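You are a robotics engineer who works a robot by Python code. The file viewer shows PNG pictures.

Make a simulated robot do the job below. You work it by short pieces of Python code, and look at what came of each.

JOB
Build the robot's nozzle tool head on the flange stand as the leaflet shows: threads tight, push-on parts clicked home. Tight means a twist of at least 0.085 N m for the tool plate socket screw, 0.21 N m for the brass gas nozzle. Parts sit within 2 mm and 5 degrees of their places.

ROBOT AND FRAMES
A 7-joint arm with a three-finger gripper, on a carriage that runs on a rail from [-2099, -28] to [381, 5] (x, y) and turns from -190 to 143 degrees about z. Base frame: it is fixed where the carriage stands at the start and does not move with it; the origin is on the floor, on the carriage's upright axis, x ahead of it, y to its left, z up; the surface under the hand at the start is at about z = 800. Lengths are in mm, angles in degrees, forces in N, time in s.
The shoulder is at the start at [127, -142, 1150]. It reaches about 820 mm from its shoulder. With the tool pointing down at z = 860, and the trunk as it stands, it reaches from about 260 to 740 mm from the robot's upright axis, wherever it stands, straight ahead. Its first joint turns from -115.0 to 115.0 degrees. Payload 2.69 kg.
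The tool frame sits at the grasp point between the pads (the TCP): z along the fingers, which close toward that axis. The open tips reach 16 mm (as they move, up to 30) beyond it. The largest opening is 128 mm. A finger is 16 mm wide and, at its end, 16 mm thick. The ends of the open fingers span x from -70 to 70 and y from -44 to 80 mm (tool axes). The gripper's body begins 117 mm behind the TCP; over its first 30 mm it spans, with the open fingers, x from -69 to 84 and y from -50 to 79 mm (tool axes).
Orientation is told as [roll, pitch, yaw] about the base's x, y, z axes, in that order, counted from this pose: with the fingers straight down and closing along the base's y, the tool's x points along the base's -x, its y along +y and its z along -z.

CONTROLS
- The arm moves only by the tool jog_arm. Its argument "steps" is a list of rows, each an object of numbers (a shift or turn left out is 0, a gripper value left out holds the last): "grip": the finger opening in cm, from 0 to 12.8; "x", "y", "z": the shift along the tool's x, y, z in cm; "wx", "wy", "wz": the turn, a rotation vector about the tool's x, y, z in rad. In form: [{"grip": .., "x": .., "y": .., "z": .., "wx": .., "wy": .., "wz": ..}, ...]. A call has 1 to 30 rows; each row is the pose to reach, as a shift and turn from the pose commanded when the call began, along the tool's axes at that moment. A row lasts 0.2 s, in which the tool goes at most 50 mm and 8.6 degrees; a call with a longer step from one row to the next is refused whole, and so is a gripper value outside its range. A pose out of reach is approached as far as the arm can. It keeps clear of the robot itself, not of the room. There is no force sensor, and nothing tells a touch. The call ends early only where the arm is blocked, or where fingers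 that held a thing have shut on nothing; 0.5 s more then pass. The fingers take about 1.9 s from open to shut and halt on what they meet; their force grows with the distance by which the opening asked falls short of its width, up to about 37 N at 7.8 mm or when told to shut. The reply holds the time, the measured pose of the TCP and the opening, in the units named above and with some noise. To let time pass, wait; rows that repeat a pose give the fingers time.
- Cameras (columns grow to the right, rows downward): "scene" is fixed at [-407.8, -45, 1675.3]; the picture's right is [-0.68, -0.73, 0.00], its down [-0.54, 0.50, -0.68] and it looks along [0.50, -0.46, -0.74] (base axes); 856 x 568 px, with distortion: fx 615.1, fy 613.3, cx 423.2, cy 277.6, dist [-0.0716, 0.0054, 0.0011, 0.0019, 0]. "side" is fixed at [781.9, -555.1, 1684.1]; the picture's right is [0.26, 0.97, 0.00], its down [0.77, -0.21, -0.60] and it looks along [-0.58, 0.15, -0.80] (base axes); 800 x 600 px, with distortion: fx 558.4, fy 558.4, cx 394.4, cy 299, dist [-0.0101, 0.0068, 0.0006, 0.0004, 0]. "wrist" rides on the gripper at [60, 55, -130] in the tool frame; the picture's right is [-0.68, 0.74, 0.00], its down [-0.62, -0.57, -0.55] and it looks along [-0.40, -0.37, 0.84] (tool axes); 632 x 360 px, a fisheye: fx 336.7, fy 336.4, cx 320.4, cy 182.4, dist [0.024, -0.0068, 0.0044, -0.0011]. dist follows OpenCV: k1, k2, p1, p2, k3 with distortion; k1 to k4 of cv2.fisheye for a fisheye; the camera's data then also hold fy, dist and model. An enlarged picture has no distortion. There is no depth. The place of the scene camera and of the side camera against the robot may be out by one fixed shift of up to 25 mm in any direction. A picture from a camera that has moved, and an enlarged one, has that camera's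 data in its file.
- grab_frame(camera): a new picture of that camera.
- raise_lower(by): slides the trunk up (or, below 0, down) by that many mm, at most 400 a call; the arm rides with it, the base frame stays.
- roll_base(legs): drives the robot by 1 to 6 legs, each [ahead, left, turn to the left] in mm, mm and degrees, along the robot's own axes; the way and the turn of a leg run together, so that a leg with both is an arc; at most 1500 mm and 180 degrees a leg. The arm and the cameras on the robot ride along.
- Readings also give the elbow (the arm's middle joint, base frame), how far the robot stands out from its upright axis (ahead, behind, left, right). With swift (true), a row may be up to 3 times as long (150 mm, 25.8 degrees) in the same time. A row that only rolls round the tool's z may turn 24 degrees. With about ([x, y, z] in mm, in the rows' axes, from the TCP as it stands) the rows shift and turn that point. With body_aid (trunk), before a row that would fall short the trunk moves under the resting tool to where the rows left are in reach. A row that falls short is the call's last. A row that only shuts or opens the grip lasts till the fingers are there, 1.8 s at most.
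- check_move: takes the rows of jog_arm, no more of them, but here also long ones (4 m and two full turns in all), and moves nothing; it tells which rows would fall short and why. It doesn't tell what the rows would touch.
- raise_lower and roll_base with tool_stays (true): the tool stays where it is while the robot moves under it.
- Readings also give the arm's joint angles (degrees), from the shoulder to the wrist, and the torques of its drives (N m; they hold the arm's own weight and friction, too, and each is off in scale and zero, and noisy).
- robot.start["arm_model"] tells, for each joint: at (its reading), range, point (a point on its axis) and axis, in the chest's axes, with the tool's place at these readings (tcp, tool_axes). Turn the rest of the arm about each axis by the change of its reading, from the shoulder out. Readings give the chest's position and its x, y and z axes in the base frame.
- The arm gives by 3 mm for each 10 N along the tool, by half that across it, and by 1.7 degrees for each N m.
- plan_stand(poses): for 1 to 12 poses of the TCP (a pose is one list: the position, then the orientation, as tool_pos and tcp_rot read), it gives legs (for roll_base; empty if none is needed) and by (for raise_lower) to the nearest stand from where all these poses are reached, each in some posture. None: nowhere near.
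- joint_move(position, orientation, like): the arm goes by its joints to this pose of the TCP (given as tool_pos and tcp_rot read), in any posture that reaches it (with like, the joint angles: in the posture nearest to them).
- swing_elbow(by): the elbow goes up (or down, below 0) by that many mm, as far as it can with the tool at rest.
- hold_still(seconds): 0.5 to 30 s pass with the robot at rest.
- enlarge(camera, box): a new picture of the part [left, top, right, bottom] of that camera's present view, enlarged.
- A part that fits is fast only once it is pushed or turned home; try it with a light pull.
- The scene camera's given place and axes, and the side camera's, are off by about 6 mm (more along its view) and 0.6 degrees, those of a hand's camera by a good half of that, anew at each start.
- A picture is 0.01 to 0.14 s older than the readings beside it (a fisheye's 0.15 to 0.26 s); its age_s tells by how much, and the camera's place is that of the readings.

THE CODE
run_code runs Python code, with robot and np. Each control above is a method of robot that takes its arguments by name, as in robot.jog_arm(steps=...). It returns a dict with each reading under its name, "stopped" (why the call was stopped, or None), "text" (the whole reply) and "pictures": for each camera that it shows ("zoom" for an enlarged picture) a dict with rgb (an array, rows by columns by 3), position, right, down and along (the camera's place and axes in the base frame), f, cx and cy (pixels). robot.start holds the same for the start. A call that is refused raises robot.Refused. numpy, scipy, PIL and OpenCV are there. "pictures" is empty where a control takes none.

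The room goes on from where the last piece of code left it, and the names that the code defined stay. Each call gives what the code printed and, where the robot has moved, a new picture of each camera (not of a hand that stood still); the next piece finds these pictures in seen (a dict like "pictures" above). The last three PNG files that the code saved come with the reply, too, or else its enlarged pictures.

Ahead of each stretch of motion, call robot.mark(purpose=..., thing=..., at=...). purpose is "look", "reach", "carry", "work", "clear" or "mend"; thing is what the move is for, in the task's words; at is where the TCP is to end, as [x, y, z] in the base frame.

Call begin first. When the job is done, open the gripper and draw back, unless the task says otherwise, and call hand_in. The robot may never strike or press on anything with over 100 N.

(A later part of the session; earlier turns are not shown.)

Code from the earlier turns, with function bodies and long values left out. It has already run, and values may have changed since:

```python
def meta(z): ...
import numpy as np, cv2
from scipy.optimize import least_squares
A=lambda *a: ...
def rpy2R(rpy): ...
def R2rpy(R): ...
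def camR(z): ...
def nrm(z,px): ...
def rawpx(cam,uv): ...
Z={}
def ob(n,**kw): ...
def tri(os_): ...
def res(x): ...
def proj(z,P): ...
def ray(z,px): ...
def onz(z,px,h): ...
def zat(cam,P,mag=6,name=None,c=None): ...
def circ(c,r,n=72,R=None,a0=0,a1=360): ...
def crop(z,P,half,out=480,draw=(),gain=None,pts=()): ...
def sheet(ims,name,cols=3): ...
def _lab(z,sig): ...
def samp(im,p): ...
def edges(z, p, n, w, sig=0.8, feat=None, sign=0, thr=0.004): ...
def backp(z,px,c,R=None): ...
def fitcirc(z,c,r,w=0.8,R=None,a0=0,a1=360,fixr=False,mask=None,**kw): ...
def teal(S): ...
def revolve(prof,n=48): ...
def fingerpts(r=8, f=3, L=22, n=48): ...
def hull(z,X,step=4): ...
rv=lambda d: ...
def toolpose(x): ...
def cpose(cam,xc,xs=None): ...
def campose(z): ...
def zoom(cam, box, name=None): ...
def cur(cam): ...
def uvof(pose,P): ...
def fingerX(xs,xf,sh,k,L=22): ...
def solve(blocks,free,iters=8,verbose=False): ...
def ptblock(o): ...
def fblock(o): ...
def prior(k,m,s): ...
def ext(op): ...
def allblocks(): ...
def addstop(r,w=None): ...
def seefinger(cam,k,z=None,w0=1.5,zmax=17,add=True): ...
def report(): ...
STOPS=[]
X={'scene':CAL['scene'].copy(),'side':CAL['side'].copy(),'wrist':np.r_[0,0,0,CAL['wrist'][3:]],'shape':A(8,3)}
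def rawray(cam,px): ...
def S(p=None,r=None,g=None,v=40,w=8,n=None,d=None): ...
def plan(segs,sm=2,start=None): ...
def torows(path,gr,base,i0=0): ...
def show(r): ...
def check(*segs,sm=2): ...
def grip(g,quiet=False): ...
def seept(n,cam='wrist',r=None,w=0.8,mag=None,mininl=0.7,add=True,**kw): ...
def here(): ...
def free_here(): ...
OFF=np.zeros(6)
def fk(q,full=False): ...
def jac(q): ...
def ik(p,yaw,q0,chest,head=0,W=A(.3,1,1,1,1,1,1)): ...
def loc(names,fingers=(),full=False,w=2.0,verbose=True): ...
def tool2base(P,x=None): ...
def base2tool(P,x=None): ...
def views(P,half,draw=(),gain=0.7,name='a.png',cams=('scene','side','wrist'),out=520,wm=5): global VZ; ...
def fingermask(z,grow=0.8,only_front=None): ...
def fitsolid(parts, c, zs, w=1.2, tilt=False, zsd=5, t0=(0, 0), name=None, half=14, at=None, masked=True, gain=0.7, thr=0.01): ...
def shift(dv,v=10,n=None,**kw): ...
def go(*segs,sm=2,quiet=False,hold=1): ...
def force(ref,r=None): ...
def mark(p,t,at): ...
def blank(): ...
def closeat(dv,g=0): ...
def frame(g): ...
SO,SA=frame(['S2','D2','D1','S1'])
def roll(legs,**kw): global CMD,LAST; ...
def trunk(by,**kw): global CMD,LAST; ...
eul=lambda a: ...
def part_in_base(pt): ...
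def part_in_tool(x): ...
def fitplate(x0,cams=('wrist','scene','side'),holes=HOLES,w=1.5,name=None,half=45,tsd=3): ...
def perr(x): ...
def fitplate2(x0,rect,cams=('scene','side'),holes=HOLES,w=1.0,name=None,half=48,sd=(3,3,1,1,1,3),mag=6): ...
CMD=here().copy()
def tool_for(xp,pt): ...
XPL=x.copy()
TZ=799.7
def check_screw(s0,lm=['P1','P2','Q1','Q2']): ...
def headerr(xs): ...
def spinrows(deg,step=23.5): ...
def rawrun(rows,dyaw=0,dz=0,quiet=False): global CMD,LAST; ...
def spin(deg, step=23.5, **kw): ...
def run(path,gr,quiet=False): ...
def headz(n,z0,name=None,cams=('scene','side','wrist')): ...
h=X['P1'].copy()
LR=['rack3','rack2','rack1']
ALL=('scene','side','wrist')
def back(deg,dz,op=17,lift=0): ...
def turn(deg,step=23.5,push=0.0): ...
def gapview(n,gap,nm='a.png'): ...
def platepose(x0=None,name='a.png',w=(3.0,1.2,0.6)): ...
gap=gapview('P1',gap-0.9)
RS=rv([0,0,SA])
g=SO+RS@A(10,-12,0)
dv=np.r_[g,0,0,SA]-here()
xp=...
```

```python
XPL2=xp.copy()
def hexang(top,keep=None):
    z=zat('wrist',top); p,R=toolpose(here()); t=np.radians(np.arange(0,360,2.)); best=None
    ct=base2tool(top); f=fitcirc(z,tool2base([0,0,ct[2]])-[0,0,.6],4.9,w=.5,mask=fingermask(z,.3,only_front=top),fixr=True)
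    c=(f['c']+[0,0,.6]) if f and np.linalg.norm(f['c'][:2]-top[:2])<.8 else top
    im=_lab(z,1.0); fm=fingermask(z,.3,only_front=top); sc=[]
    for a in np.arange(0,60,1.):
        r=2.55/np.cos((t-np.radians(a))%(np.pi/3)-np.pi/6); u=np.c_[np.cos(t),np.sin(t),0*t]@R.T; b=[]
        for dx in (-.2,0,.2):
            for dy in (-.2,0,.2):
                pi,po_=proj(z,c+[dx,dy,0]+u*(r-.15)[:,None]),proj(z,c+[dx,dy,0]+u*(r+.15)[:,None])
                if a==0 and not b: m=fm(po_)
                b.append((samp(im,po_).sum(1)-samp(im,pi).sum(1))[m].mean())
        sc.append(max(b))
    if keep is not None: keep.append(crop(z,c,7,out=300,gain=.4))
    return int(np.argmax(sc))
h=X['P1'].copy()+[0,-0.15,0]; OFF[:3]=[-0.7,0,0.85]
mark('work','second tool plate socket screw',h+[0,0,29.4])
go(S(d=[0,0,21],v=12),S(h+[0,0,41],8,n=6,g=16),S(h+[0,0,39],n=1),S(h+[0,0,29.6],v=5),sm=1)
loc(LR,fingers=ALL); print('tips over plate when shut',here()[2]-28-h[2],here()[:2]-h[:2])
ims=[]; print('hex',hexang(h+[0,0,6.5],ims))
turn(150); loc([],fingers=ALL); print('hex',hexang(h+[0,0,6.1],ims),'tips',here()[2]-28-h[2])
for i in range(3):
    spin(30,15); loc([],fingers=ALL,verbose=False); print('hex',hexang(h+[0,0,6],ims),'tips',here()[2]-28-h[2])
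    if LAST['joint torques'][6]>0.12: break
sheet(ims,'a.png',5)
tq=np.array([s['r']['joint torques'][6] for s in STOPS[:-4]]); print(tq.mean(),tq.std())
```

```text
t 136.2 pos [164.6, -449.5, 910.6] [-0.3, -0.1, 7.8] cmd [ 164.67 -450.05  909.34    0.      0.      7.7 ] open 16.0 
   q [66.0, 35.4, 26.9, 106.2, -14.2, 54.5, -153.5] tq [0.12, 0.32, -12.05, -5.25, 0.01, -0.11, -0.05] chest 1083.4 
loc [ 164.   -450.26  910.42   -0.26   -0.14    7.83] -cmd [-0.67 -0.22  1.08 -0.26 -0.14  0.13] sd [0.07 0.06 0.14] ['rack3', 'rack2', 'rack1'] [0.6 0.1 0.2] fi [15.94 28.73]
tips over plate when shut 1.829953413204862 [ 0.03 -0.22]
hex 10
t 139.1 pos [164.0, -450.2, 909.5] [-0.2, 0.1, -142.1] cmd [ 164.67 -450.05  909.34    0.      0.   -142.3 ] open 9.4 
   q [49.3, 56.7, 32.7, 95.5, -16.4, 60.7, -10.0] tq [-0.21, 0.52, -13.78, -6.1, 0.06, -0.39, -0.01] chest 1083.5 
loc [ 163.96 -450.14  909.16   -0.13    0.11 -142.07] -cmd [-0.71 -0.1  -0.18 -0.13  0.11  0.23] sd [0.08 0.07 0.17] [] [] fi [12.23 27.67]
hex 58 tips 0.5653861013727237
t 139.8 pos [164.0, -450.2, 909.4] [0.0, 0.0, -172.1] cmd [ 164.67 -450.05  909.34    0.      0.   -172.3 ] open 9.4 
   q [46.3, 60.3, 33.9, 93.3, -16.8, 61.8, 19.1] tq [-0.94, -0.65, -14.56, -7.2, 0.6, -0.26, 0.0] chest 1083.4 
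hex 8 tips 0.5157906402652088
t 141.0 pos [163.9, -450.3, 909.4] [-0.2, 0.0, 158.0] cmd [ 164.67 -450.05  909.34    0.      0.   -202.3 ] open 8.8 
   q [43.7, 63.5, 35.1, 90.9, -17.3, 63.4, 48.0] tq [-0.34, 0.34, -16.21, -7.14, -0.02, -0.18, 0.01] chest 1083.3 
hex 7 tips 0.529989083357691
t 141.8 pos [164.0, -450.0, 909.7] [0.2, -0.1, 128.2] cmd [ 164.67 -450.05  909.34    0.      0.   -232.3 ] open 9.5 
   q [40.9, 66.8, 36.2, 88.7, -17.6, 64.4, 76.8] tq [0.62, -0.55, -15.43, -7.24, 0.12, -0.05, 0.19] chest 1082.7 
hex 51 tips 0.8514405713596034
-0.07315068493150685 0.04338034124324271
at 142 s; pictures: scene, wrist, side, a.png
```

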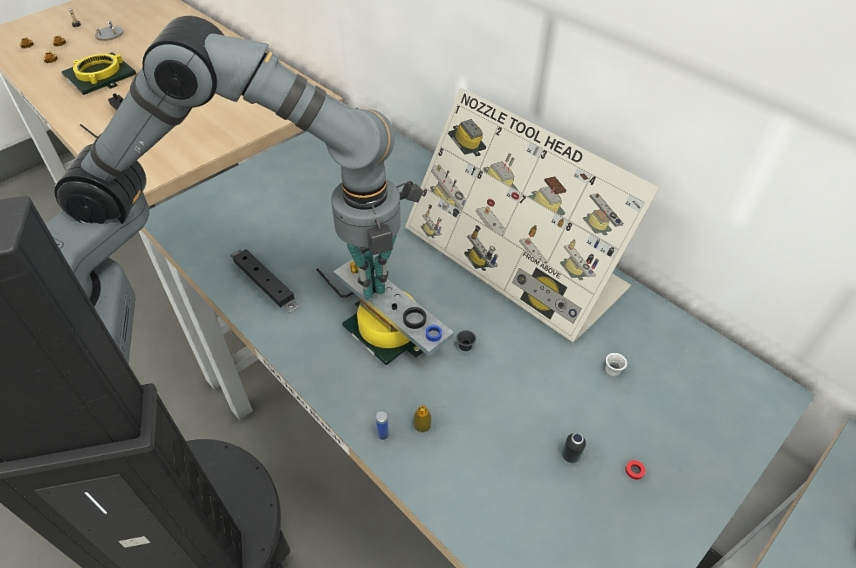

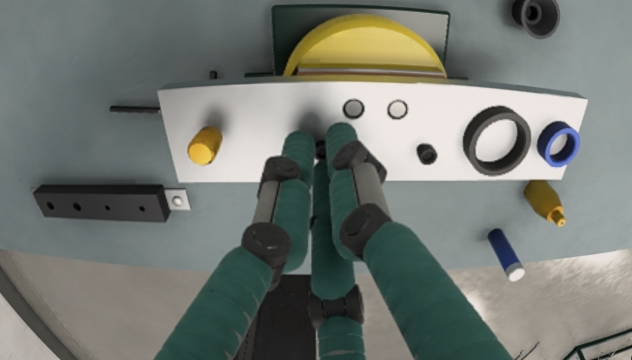

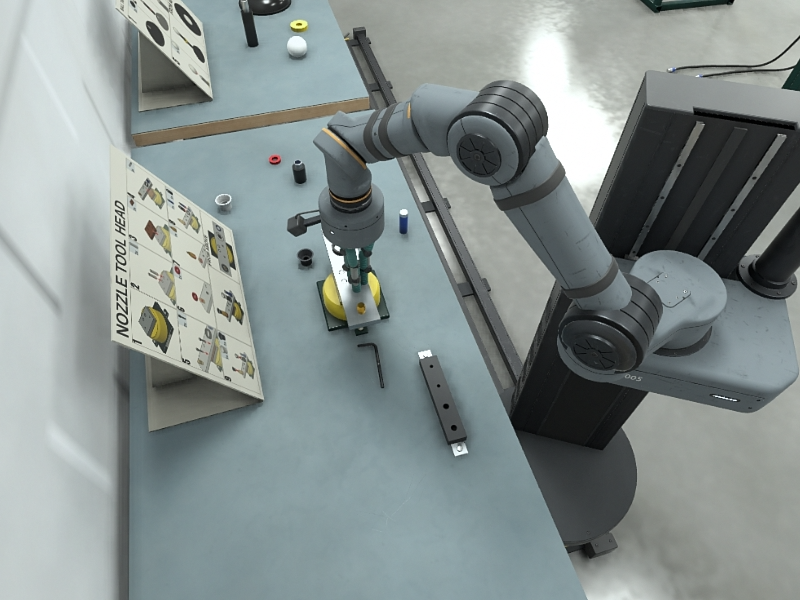

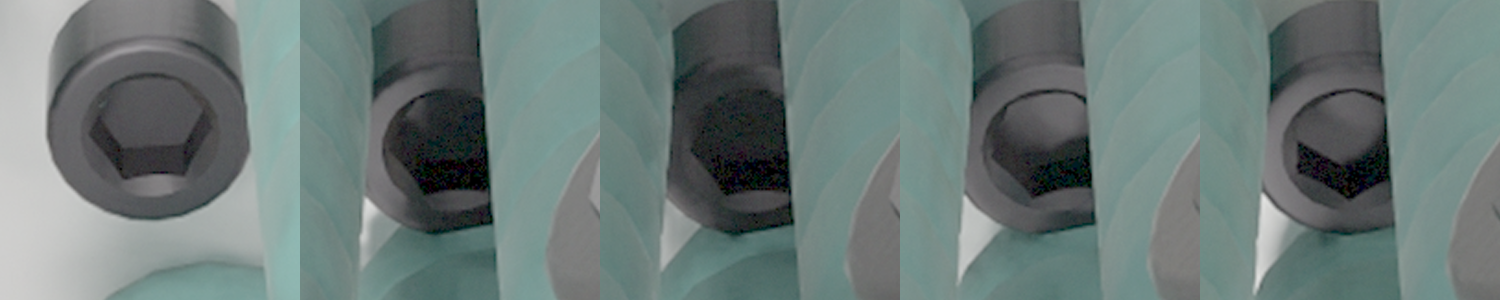

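```python
ims=ims[-1:]
spin(20,10); loc([],fingers=ALL,verbose=False); hexang(h+[0,0,6],ims); print('tips',here()[2]-28-h[2])
sheet(ims,'a.png',2)
xp=platepose(xp,name=None)
```

```text
t 142.5 pos [164.0, -450.0, 909.8] [-0.1, -0.2, 108.4] cmd [ 164.67 -450.05  909.34    0.      0.   -252.3 ] open 9.9 
   q [39.3, 68.5, 37.0, 87.1, -17.9, 65.7, 96.2] tq [-0.05, 0.75, -15.12, -7.07, 0.03, -0.08, 0.15] chest 1082.7 
tips 0.9838612648061371
plate [ 0.91  0.21 21.21 -0.06  0.01  0.39]
at 142 s; pictures: scene, wrist, side, a.png
```

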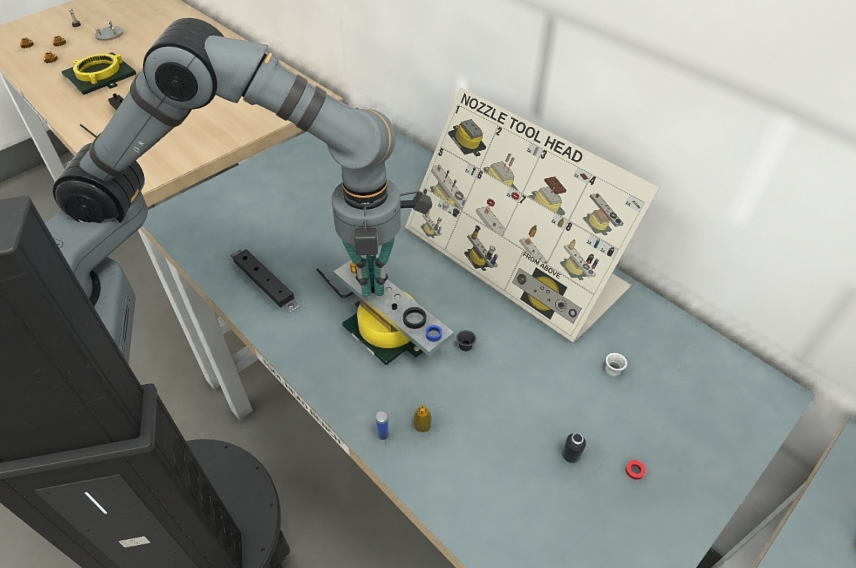

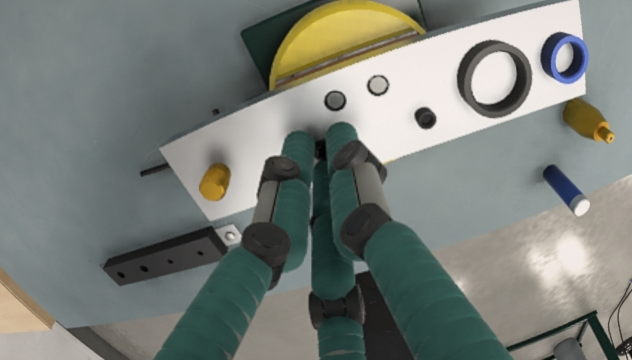

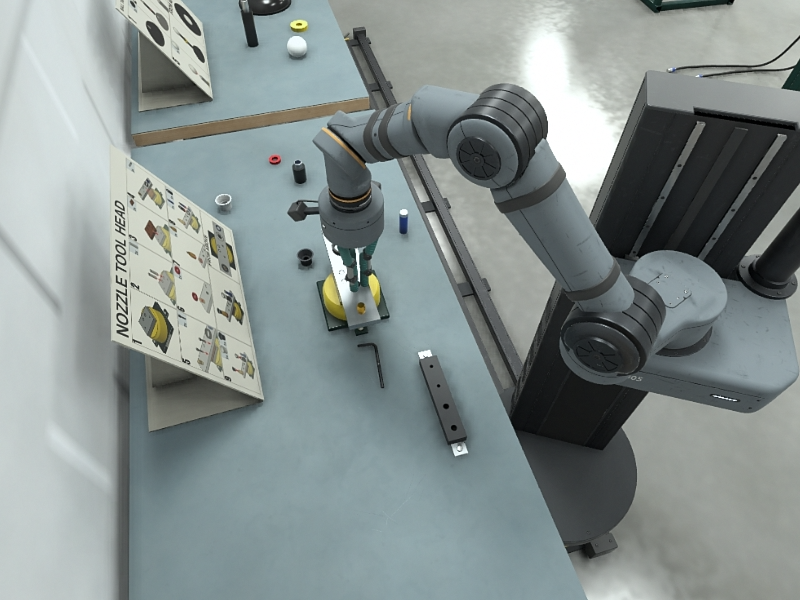

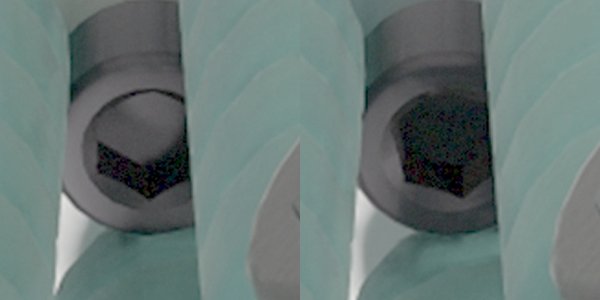

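```python
h=X['P2'].copy()+[0.05,-0.2,0]
mark('reach','first tool plate socket screw',h+[0,0,30])
rows=[{'z':-0.08},{'z':-0.08,'grip':1.5},{'z':-0.8},{'z':-1.5}]+[{'z':-1.5,'wz':float(-np.radians(a))} for a in spinrows(230)]
rawrun(rows,230,15)
OFF[:3]=[-0.7,-0.15,0.95]; OFF[5]=0.2
go(S(h+[0,0,43],12,n=4.5),S(h+[0,0,42],n=.5),S(h+[0,0,30.2],v=5),sm=1)
loc(LR,fingers=ALL); print('tips over plate when shut',here()[2]-28-h[2],here()[:2]-h[:2])
gapview('P1',0,'b.png'); gap=gapview('P2',3.35)
print(robot.check_move(steps=[{'wz':float(np.radians(a))} for a in spinrows(322)])['text'])
assert np.hypot(*(here()[:2]-h[:2]))<1.2
mark('work','first tool plate socket screw',h+[0,0,29.4])
turn(322); back(322,0,op=15,lift=11); loc(LR,fingers=ALL); print('tips over plate when shut',here()[2]-28-h[2],here()[:2]-h[:2]); gap=gapview('P2',gap-0.9)
```

```text
t 146.7 pos [162.7, -451.4, 924.9] [0.0, -0.1, -21.7] cmd [ 164.67 -450.05  924.34    0.      0.    -22.3 ] open 14.7 
   q [63.8, 38.2, 26.1, 103.3, -15.8, 59.0, -125.8] tq [-0.24, 0.32, -11.78, -5.35, 0.02, -0.11, -0.03] chest 1082.7 
t 148.8 pos [110.1, -451.3, 910.3] [0.1, 0.0, 11.9] cmd [ 110.72 -450.64  909.84    0.      0.     11.8 ] open 14.7 
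   q [73.8, 30.6, 31.3, 97.9, -16.1, 59.4, -162.0] tq [-0.27, 0.46, -13.03, -5.39, -0.01, -0.13, -0.01] chest 1082.7 
loc [ 109.69 -451.1   910.9     0.14   -0.08   11.97] -cmd [-1.03 -0.46  1.06  0.14 -0.08  0.17] sd [0.07 0.06 0.14] ['rack3', 'rack1'] [0.2 0.1] fi [15.41 28.58]
tips over plate when shut 2.3051916828823096 [-0.33 -0.31]
head underside - P1 [-0.03 -0.17  0.06]
head underside - P2 [ 0.09 -0.17  3.23]
every row is in reach
t 153.1 pos [109.8, -451.0, 908.8] [-0.1, 0.2, 49.7] cmd [ 110.72 -450.64  909.84    0.      0.   -310.2 ] open 9.3 
   q [41.0, 71.3, 44.3, 72.9, -20.4, 73.8, 147.6] tq [-1.02, -0.94, -16.53, -7.32, 0.54, 0.05, -0.04] chest 1083.8 
t 157.6 pos [109.0, -450.5, 910.6] [-0.2, 0.2, 12.1] cmd [ 110.72 -450.64  909.84    0.      0.     11.8 ] open 15.2 
   q [75.0, 29.1, 30.7, 99.0, -15.5, 58.4, -161.7] tq [-0.16, 0.08, -12.24, -5.75, -0.09, -0.11, -0.01] chest 1083.8 
loc [ 110.34 -450.83  910.27   -0.24    0.24   12.03] -cmd [-0.39 -0.19  0.43 -0.24  0.24  0.23] sd [0.07 0.06 0.14] ['rack3', 'rack2', 'rack1'] [0.2 0.1 0.1] fi [15.64 28.54]
tips over plate when shut 1.6809868887620496 [ 0.31 -0.04]
head underside - P2 [ 0.06 -0.14  2.42]
at 158 s; pictures: scene, wrist, side, b.png, a.png
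```

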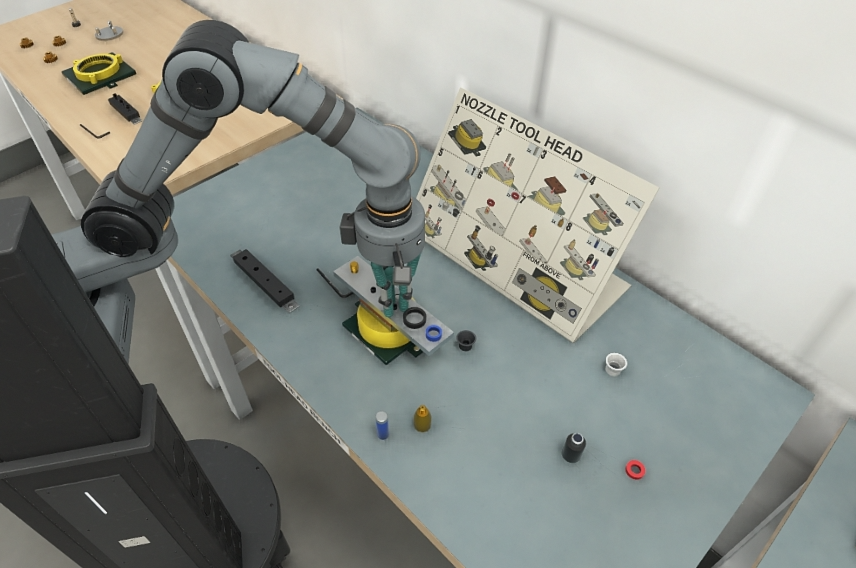

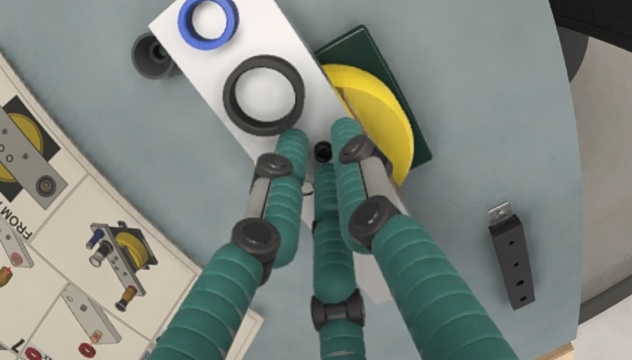

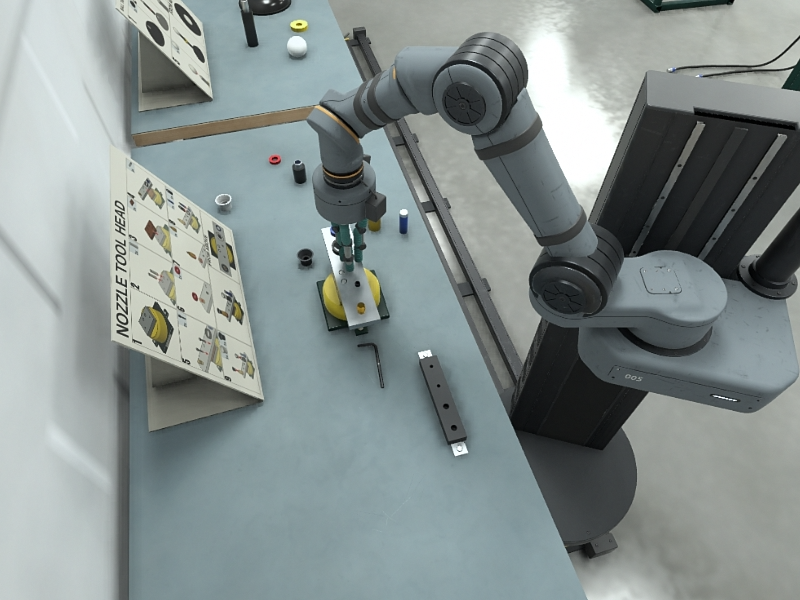

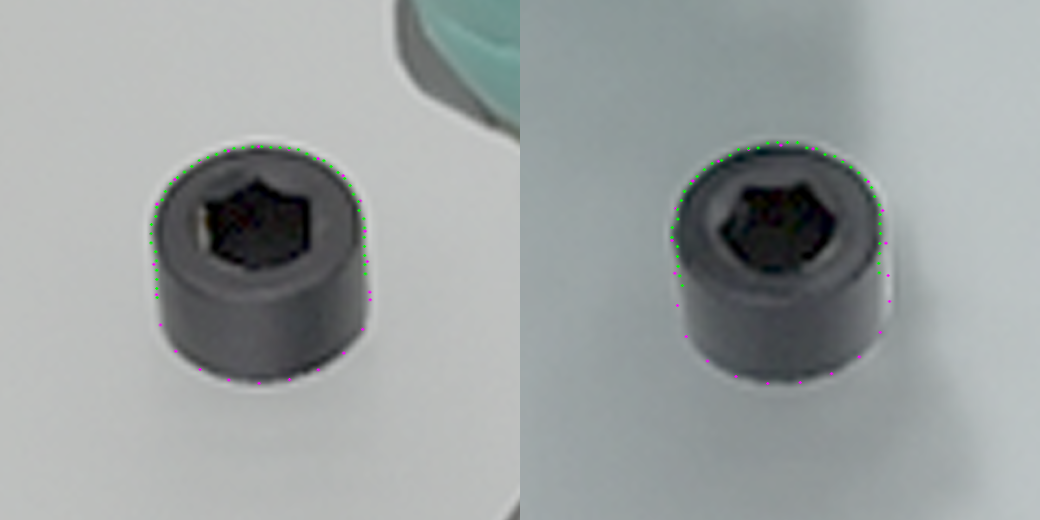

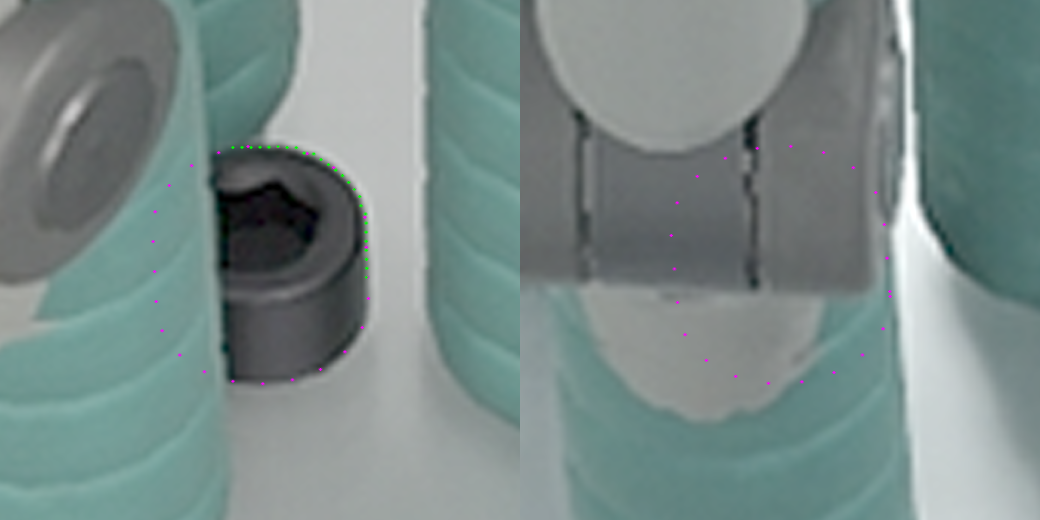

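```python
for i in range(2):
    turn(322); back(322,0.3 if i==0 else 0,op=15,lift=11); loc(LR,fingers=ALL); print('tips over plate when shut',here()[2]-28-h[2],here()[:2]-h[:2]); gap=gapview('P2',gap-0.9,'b.png')
ims=[]; hexang(h+[0,0,6+gap],ims)
a0=float(np.clip(gap*360,60,250)); tot=a0
turn(a0); loc([],fingers=ALL,verbose=False); hexang(h+[0,0,6.1],ims); print('tips',here()[2]-28-h[2]); hits=0
while tot<=322-24 and hits<2:
    a=min(35,322-tot); spin(a,12); tot+=a; loc([],fingers=ALL,verbose=False); hexang(h+[0,0,6],ims); print('tips',here()[2]-28-h[2])
    hits+=LAST['joint torques'][6]>0.1
sheet(ims,'a.png',5); print(tot,hits)
```

```text
t 162.0 pos [109.8, -450.5, 909.3] [-0.4, 0.0, 50.0] cmd [ 110.72 -450.64  909.84    0.      0.   -310.2 ] open 9.1 
   q [42.0, 70.3, 44.0, 73.4, -20.3, 73.7, 147.1] tq [-0.74, -1.31, -18.2, -7.61, 0.28, -0.05, 0.0] chest 1083.7 
t 167.3 pos [109.7, -451.3, 911.3] [-0.2, -0.1, 12.1] cmd [ 110.72 -450.64  910.14    0.      0.     11.8 ] open 15.4 
   q [76.2, 27.8, 30.6, 99.0, -15.5, 58.9, -161.7] tq [-0.21, 0.35, -12.61, -5.35, 0.02, -0.1, -0.04] chest 1083.8 
loc [ 109.51 -450.54  911.74   -0.14   -0.18   12.1 ] -cmd [-1.22  0.1   1.6  -0.14 -0.18  0.3 ] sd [0.07 0.06 0.14] ['rack3', 'rack2', 'rack1'] [0.1 0.1 0. ] fi [15.65 28.56]
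tips over plate when shut 3.14817224425542 [-0.52  0.25]
head underside - P2 [ 0.18 -0.2   1.45]
t 172.1 pos [110.3, -450.8, 910.5] [0.0, -0.1, 50.1] cmd [ 110.72 -450.64  910.14    0.      0.   -310.2 ] open 9.4 
   q [42.5, 69.6, 43.7, 73.7, -20.6, 73.8, 147.3] tq [0.1, -0.09, -18.05, -7.51, 0.13, -0.1, -0.13] chest 1083.7 
t 177.1 pos [109.2, -451.0, 910.5] [-0.2, -0.1, 12.2] cmd [ 110.72 -450.64  910.14    0.      0.     11.8 ] open 14.4 
   q [76.6, 27.1, 30.6, 99.1, -15.4, 58.7, -161.5] tq [-0.23, 0.33, -12.52, -5.42, -0.01, -0.11, -0.04] chest 1083.8 
loc [ 109.41 -451.21  911.06   -0.18   -0.09   12.21] -cmd [-1.32 -0.57  0.92 -0.18 -0.09  0.41] sd [0.07 0.06 0.14] ['rack3', 'rack2', 'rack1'] [0.  0.1 0.1] fi [15.2  28.37]
tips over plate when shut 2.4669112473583255 [-0.62 -0.42]
head underside - P2 [ 0.07 -0.1   0.71]
t 180.8 pos [109.7, -450.6, 910.4] [-0.1, 0.1, 122.1] cmd [ 110.72 -450.64  910.14    0.      0.   -238.2 ] open 9.7 
   q [49.0, 62.2, 40.3, 80.4, -19.0, 69.8, 77.6] tq [0.09, 0.55, -14.86, -6.36, 0.15, -0.26, 0.12] chest 1083.8 
tips 1.8736524207237153
t 182.3 pos [109.7, -450.5, 910.2] [-0.2, 0.1, 87.1] cmd [ 110.72 -450.64  910.14    0.      0.   -273.2 ] open 8.7 
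   q [45.9, 65.9, 41.9, 77.4, -19.6, 71.6, 111.5] tq [0.07, 0.19, -16.2, -6.95, 0.29, -0.26, 0.05] chest 1083.8 
tips 1.7664408592559084
t 183.5 pos [110.8, -450.3, 911.5] [-0.2, -0.1, 52.1] cmd [ 110.72 -450.64  910.14    0.      0.   -308.2 ] open 9.5 
   q [43.0, 69.2, 43.4, 74.2, -20.2, 73.5, 145.3] tq [-0.14, 0.2, -16.42, -7.51, 0.16, -0.07, 0.1] chest 1083.8 
tips 2.244639343179415
320.0 0
at 183 s; pictures: scene, wrist, side, b.png, a.png
```

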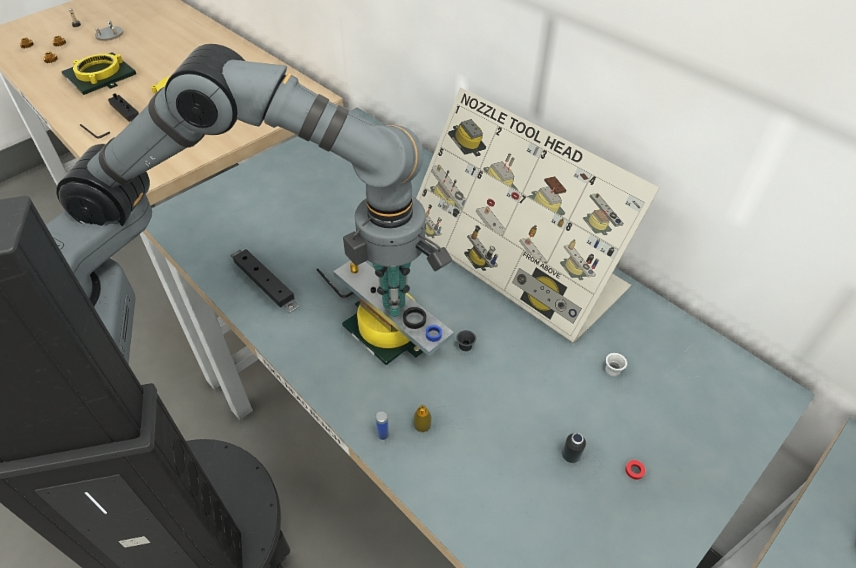

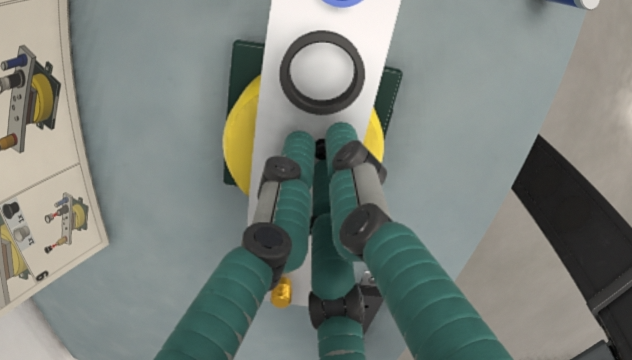

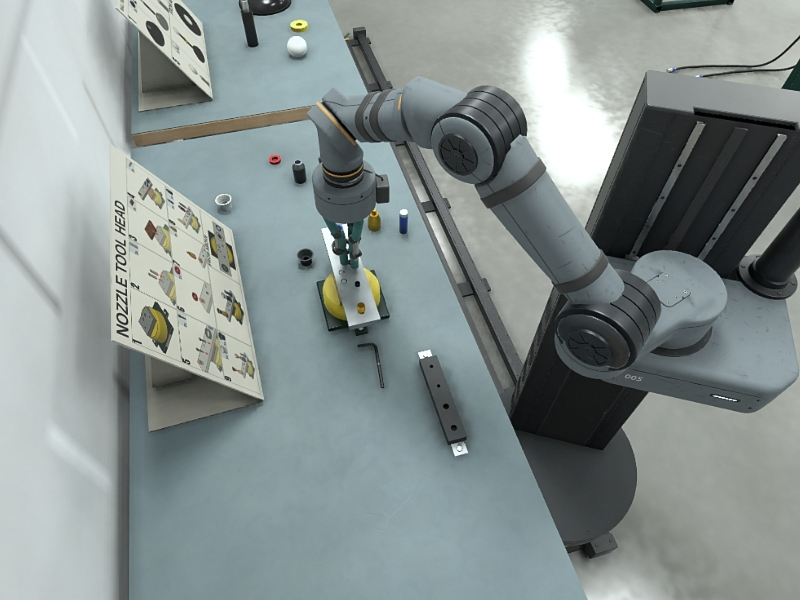

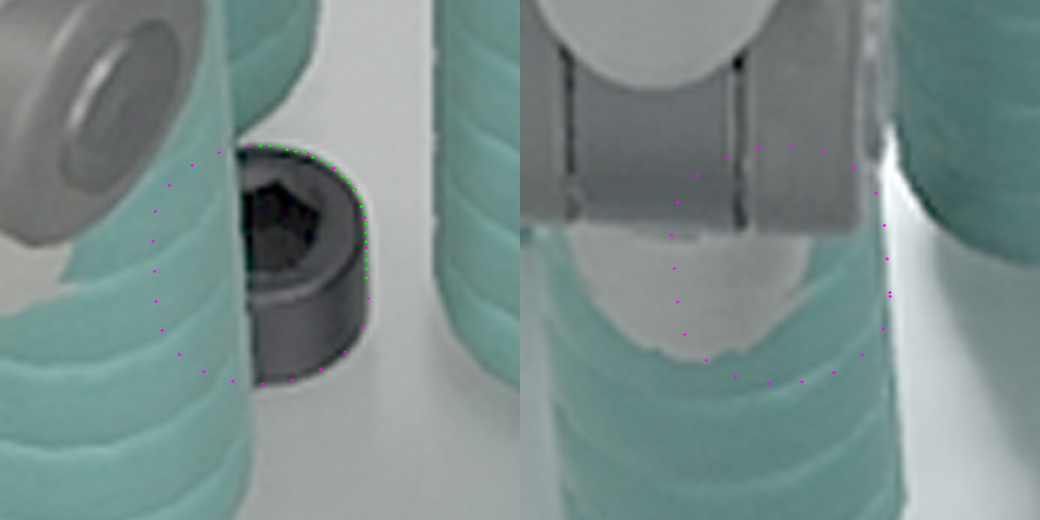

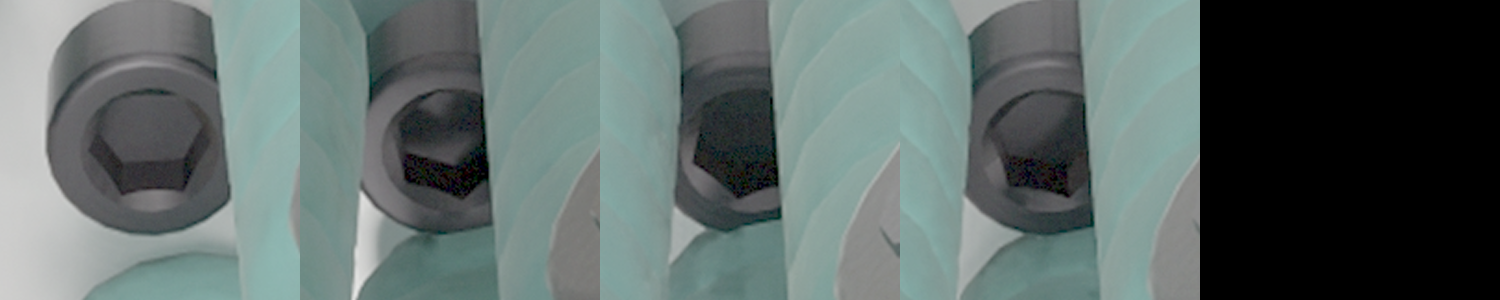

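```python
w=float(-np.radians(18))
rawrun([{'grip':1.5},{'wz':w},{'wz':w,'z':0.15}],18,-1.5)
ims=[]; loc([],fingers=ALL,verbose=False); print('tips',here()[2]-28-h[2]); hexang(h+[0,0,6],ims)
turn(32,11); loc([],fingers=ALL,verbose=False); hexang(h+[0,0,6],ims); print('tips',here()[2]-28-h[2])
sheet(ims,'a.png',2)
poses={'ring':[-320,-548,830,0,0,-60],'wcap':[-190,-676,835,0,0,-60],'blk':[-238,-500,850,0,0,-60],'blue':[-18,-312,860,0,0,-60],'noz':[-46,-369,840,0,0,-60],'stud':[223,-457,925,0,0,-60],'stud2':[223,-457,990,0,0,-60],'bcap':[20,-540,835,0,0,-60]}
print(robot.plan_stand(poses=list(poses.values()))['text']); print(LAST['robot x, y, heading'])
```

```text
t 185.3 pos [111.2, -451.0, 909.1] [-0.1, 0.0, 70.0] cmd [ 110.72 -450.64  908.64    0.      0.   -290.2 ] open 15.2 
   q [44.4, 67.5, 42.9, 75.7, -19.9, 72.5, 128.2] tq [-0.22, 0.38, -14.86, -6.0, 0.0, -0.14, -0.02] chest 1083.8 
tips 0.9333182076422872
t 187.5 pos [110.7, -450.5, 909.5] [-0.3, 0.0, 38.0] cmd [ 110.72 -450.64  908.64    0.      0.   -322.2 ] open 9.6 
   q [41.6, 70.7, 44.2, 73.0, -20.4, 74.0, 159.1] tq [0.27, -0.58, -16.15, -6.99, 0.0, 0.19, 0.02] chest 1083.8 
tips 0.6759554987469301
legs: [[-471.4, -277.7, 0.0]]
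by: 0.0
[361.6, 5.4, -29.9]
at 188 s; pictures: scene, wrist, side, a.png
```

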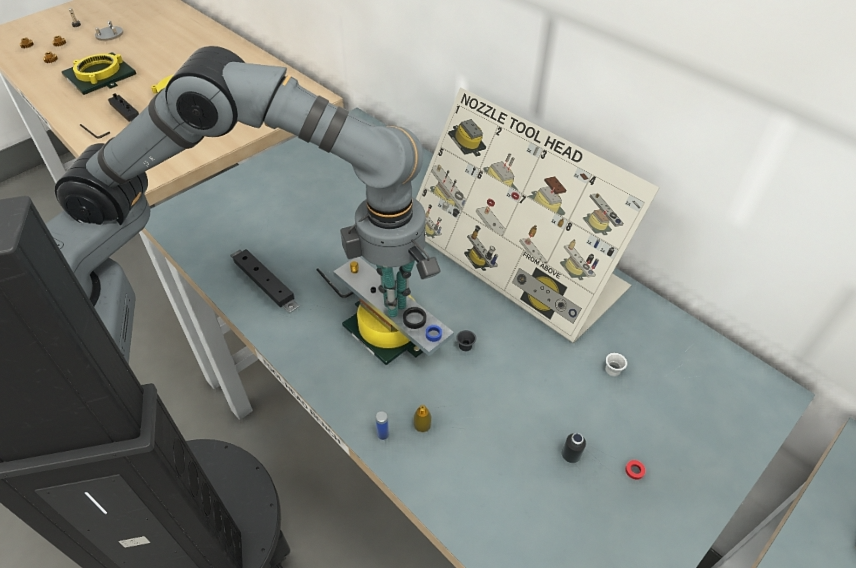

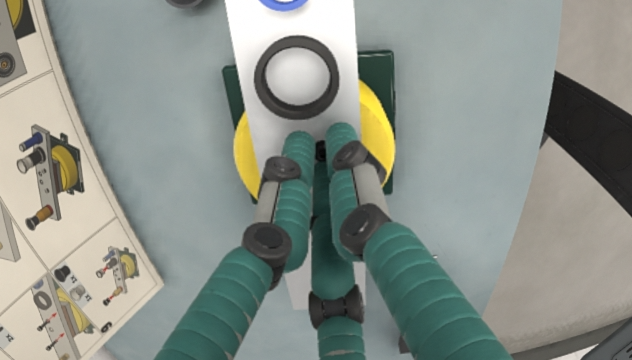

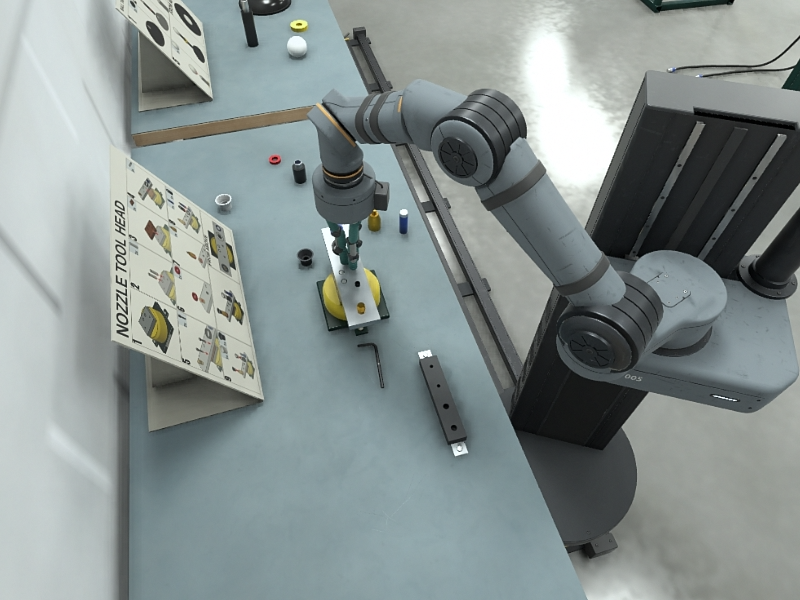

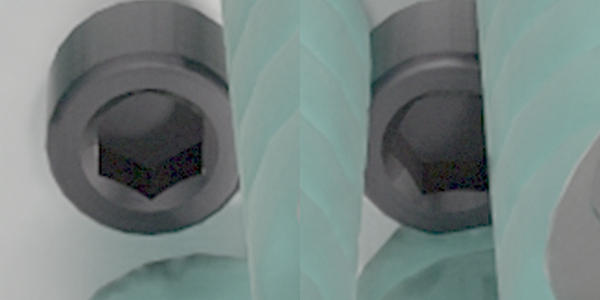

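```python
mark('clear','first tool plate socket screw',h+[0,0,60])
rows=[{'z':-0.1},{'z':-0.1,'grip':1.5},{'z':-0.9},{'z':-2.2},{'z':-3.0,'grip':4.6}]+[{'z':-3.0,'wz':float(-np.radians(a))} for a in spinrows(150)]
rawrun(rows,150,30)
loc([],fingers=ALL); gapview('P2',0,None)
XPL2=platepose(xp,name=None)
zb=[zoom('scene',[395,295,537,390]),zoom('side',[240,208,373,308])]
X['bcap']=tri([rawray('scene',A(466,337.5)),rawray('side',A(305,254))]); print(X['bcap'])
def elev(z,c,half=22,h0=-6,h1=66,s=8,gain=.6):
    # picture laid on the upright plane through c that faces the camera; grid every 5 mm
    o=campose(z)[0]; v=(c-o)*[1,1,0]; v/=np.linalg.norm(v); u=A(v[1],-v[0],0)
    U,H=np.meshgrid(np.arange(-half,half,1/s),np.arange(h1,h0,-1/s)); p=proj(z,c+U[...,None]*u+H[...,None]*A(0,0,1)).astype(np.float32)
    im=cv2.remap((255*(z['rgb']/255.)**gain).astype(np.uint8),p[...,0],p[...,1],cv2.INTER_CUBIC)
    for hh in range(0,int(h1),5):
        for uu in range(-20,21,5): cv2.circle(im,(int((uu+half)*s),int((h1-hh)*s)),1 if hh%10 or uu%10 else 2,(255,0,255),-1)
    return im
for nm,ns in (('a.png',('noz','blue')),('b.png',('blk','ring')),('c.png',('wcap','bcap'))):
    ims=[]
    for n in ns:
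        c=A(X[n][0],X[n][1],TZ)
        for cam in ('scene','side'):
            z=zat(cam,c+[0,0,20]); Z[cam+'_'+n]=z; ims.append(elev(z,c,h0=-20,h1=68 if nm!='c.png' else 48))
    sheet(ims,nm,4)
```

```text
t 191.2 pos [109.7, -450.2, 939.0] [0.1, -0.2, -172.0] cmd [ 110.72 -450.64  938.64    0.      0.   -172.2 ] open 45.8 
   q [57.0, 52.5, 34.2, 84.7, -20.0, 71.7, 13.2] tq [-0.26, 0.37, -13.62, -5.94, 0.05, -0.13, -0.03] chest 1083.8 
loc [ 109.94 -451.06  939.28    0.09   -0.19 -172.06] -cmd [-0.79 -0.42  0.64  0.09 -0.19  0.14] sd [0.07 0.06 0.13] [] [] fi [30.79 30.02]
head underside - P2 [ 0.03 -0.19  0.06]
plate [ 0.87  0.2  21.23 -0.06  0.    0.36]
[  15.35 -528.2   824.34]
at 191 s; pictures: scene, wrist, side, a.png, b.png, c.png
```

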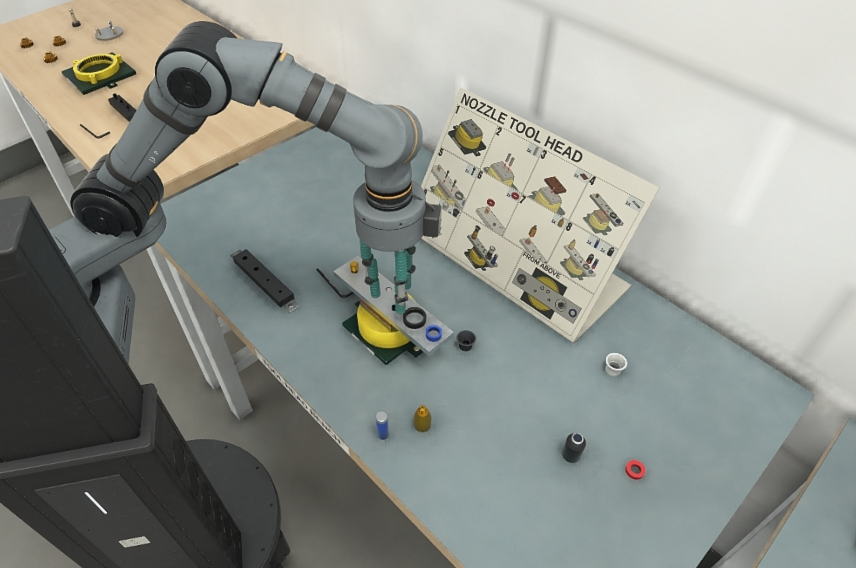

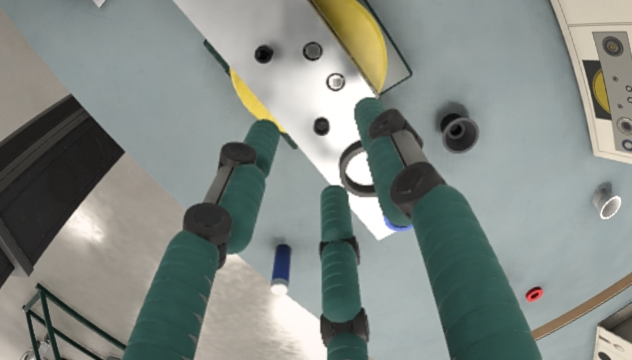

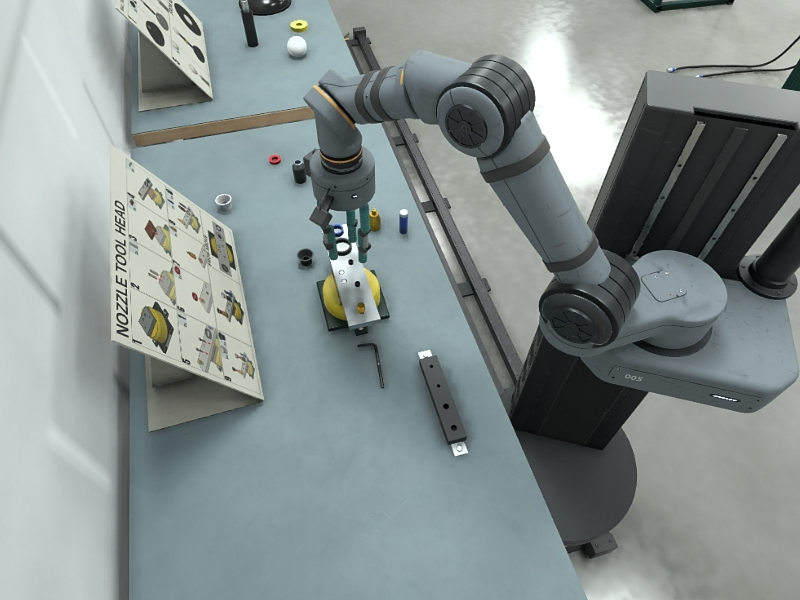

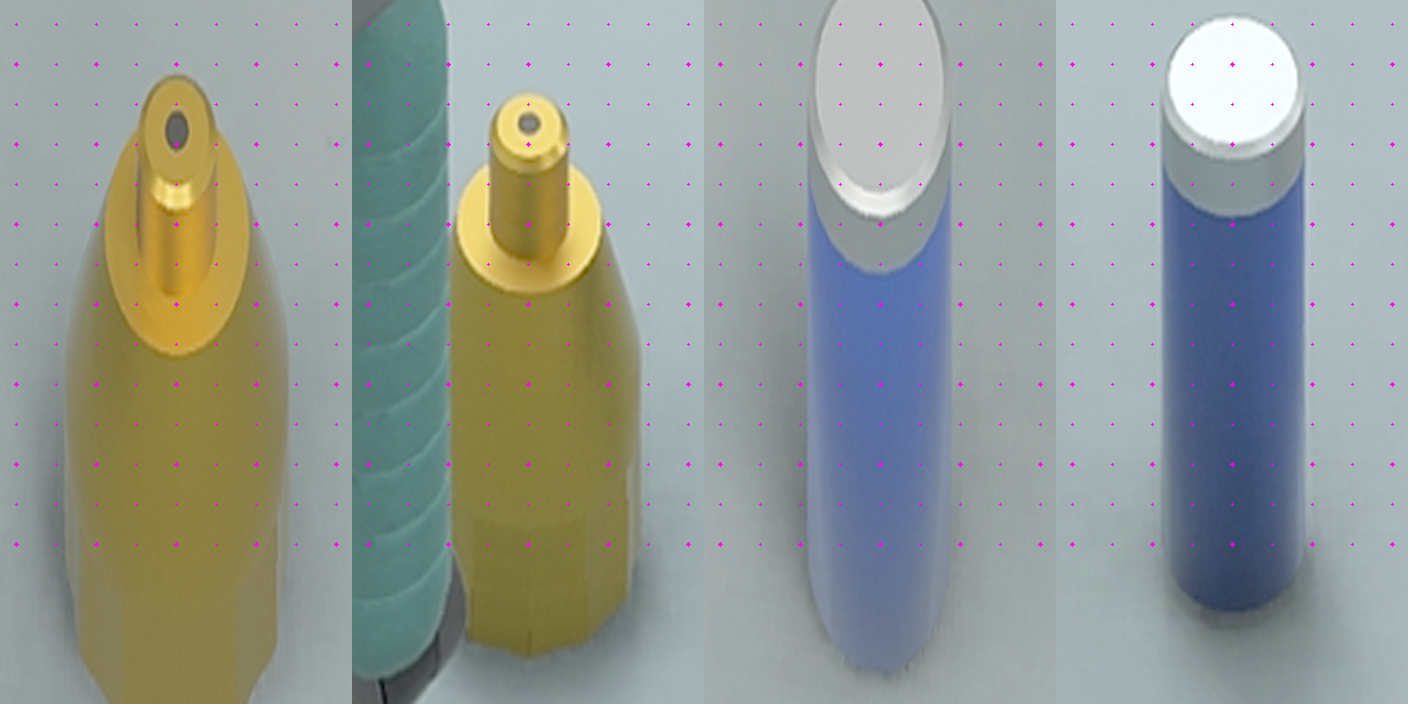

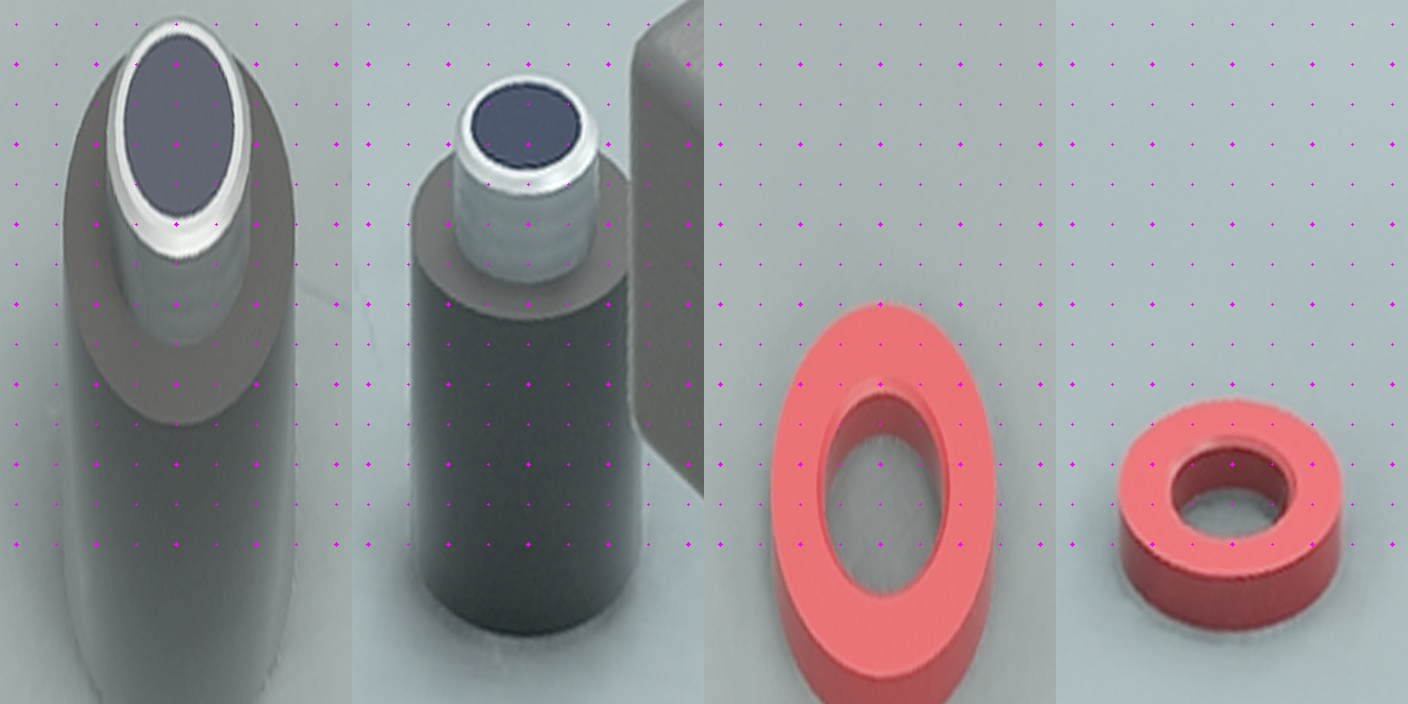

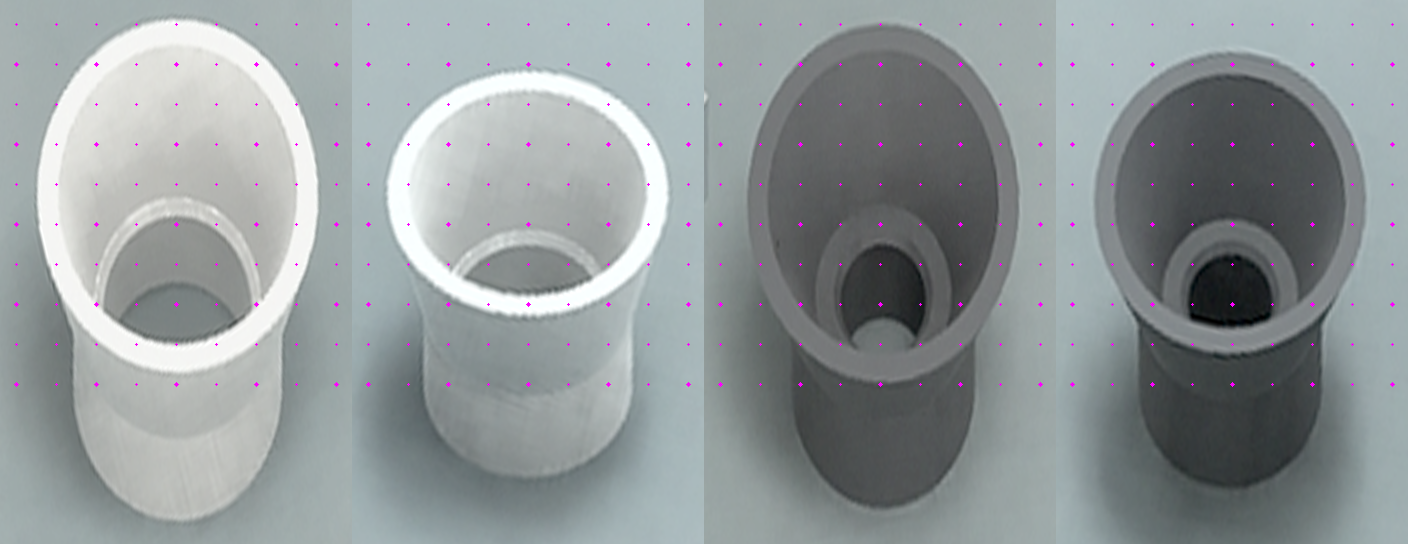

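```python
RING=[([(13.6,0),(14,.4),(14,6.6),(13.6,7)],0,7)]
NOZ=[([(13.7,0),(13.8,14),(14,14.1),(14,24),(9,40)],0,40),([(5,40),(5,51),(4,52)],43,52)]
BLUE=[([(8,0),(9,1),(9,57),(8,58)],0,58)]
BLK=[([(13.5,0),(14.5,1),(14.5,40)],0,40),([(9,40),(9,51),(8,52)],43,52)]
WCAP=[([(13,0),(13,10)],0,9),([(13,10),(17.5,24)],14,24)]
BCAP=[([(11.4,0),(11.4,10)],0,9),([(11,10),(17,23)],14,23)]
PARTS=dict(ring=RING,noz=NOZ,blue=BLUE,blk=BLK,wcap=WCAP,bcap=BCAP); B0={}
for n,pr in PARTS.items():
    B0[n]=fitsolid(pr,A(X[n][0],X[n][1],TZ),[Z['scene_'+n],Z['side_'+n]])[:3]; print(n,B0[n])
c=B0['ring']
mark('reach','red ring',[c[0],c[1],831])
roll([[-471.4,-277.7,0]])
segs=[S([c[0],c[1],885],-110,g=44),S([c[0],c[1],846],v=15)]
t=check(*segs)
if 'every row' in t:
    go(*segs,hold=2); ims=loc([],fingers=ALL); sheet(ims,'b.png')
    zs=[z for z in [zat(k,c+[0,0,4]) for k in ALL] if z is not None]
    xs=fitsolid(RING,c,zs[2:],zsd=0.01); print(xs[:3]-c)
    xs=fitsolid(RING,c,zs,name='a.png',half=22,at=4); print(xs[:3]-c)
```

```text
ring [-320.8  -548.74  799.94]
noz [ -46.   -369.32  799.65]
blue [ -18.25 -312.01  799.26]
blk [-237.99 -500.11  799.32]
wcap [-189.77 -676.36  799.77]
bcap [  15.2  -528.51  799.69]
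t 194.7 pos [-437.4, -457.2, 940.4] [0.0, -0.3, -172.3] cmd [-437.44 -457.23  939.56    0.      0.   -172.31] open 45.8 
   q [57.0, 52.4, 34.3, 84.6, -20.0, 71.7, 13.2] tq [0.12, 0.09, -13.77, -5.97, 0.06, -0.06, -0.12] chest 1082.6 
[-186.4, -0.1, -30.0] [729.0, 1889.0, 500.0, 1190.0]
13 rows: every row is in reach
t 198.1 pos [-320.7, -548.9, 844.5] [-0.3, -0.1, -109.9] cmd [-320.8  -548.74  846.      0.      0.   -110.  ] open 45.8 
   q [49.8, 41.0, 45.1, 88.9, -14.6, 53.5, -24.7] tq [0.46, -0.46, -14.9, -5.13, 0.02, -0.11, -0.12] chest 1082.6 
loc [-320.47 -548.03  844.62   -0.28   -0.08 -109.97] -cmd [ 0.33  0.72 -1.38 -0.28 -0.08  0.03] sd [0.06 0.07 0.16] [] [] fi [30.8  30.04]
[0.64 0.31 1.44]
[-0.06 -0.07  0.02]
at 198 s; pictures: scene, wrist, side, b.png, a.png
```

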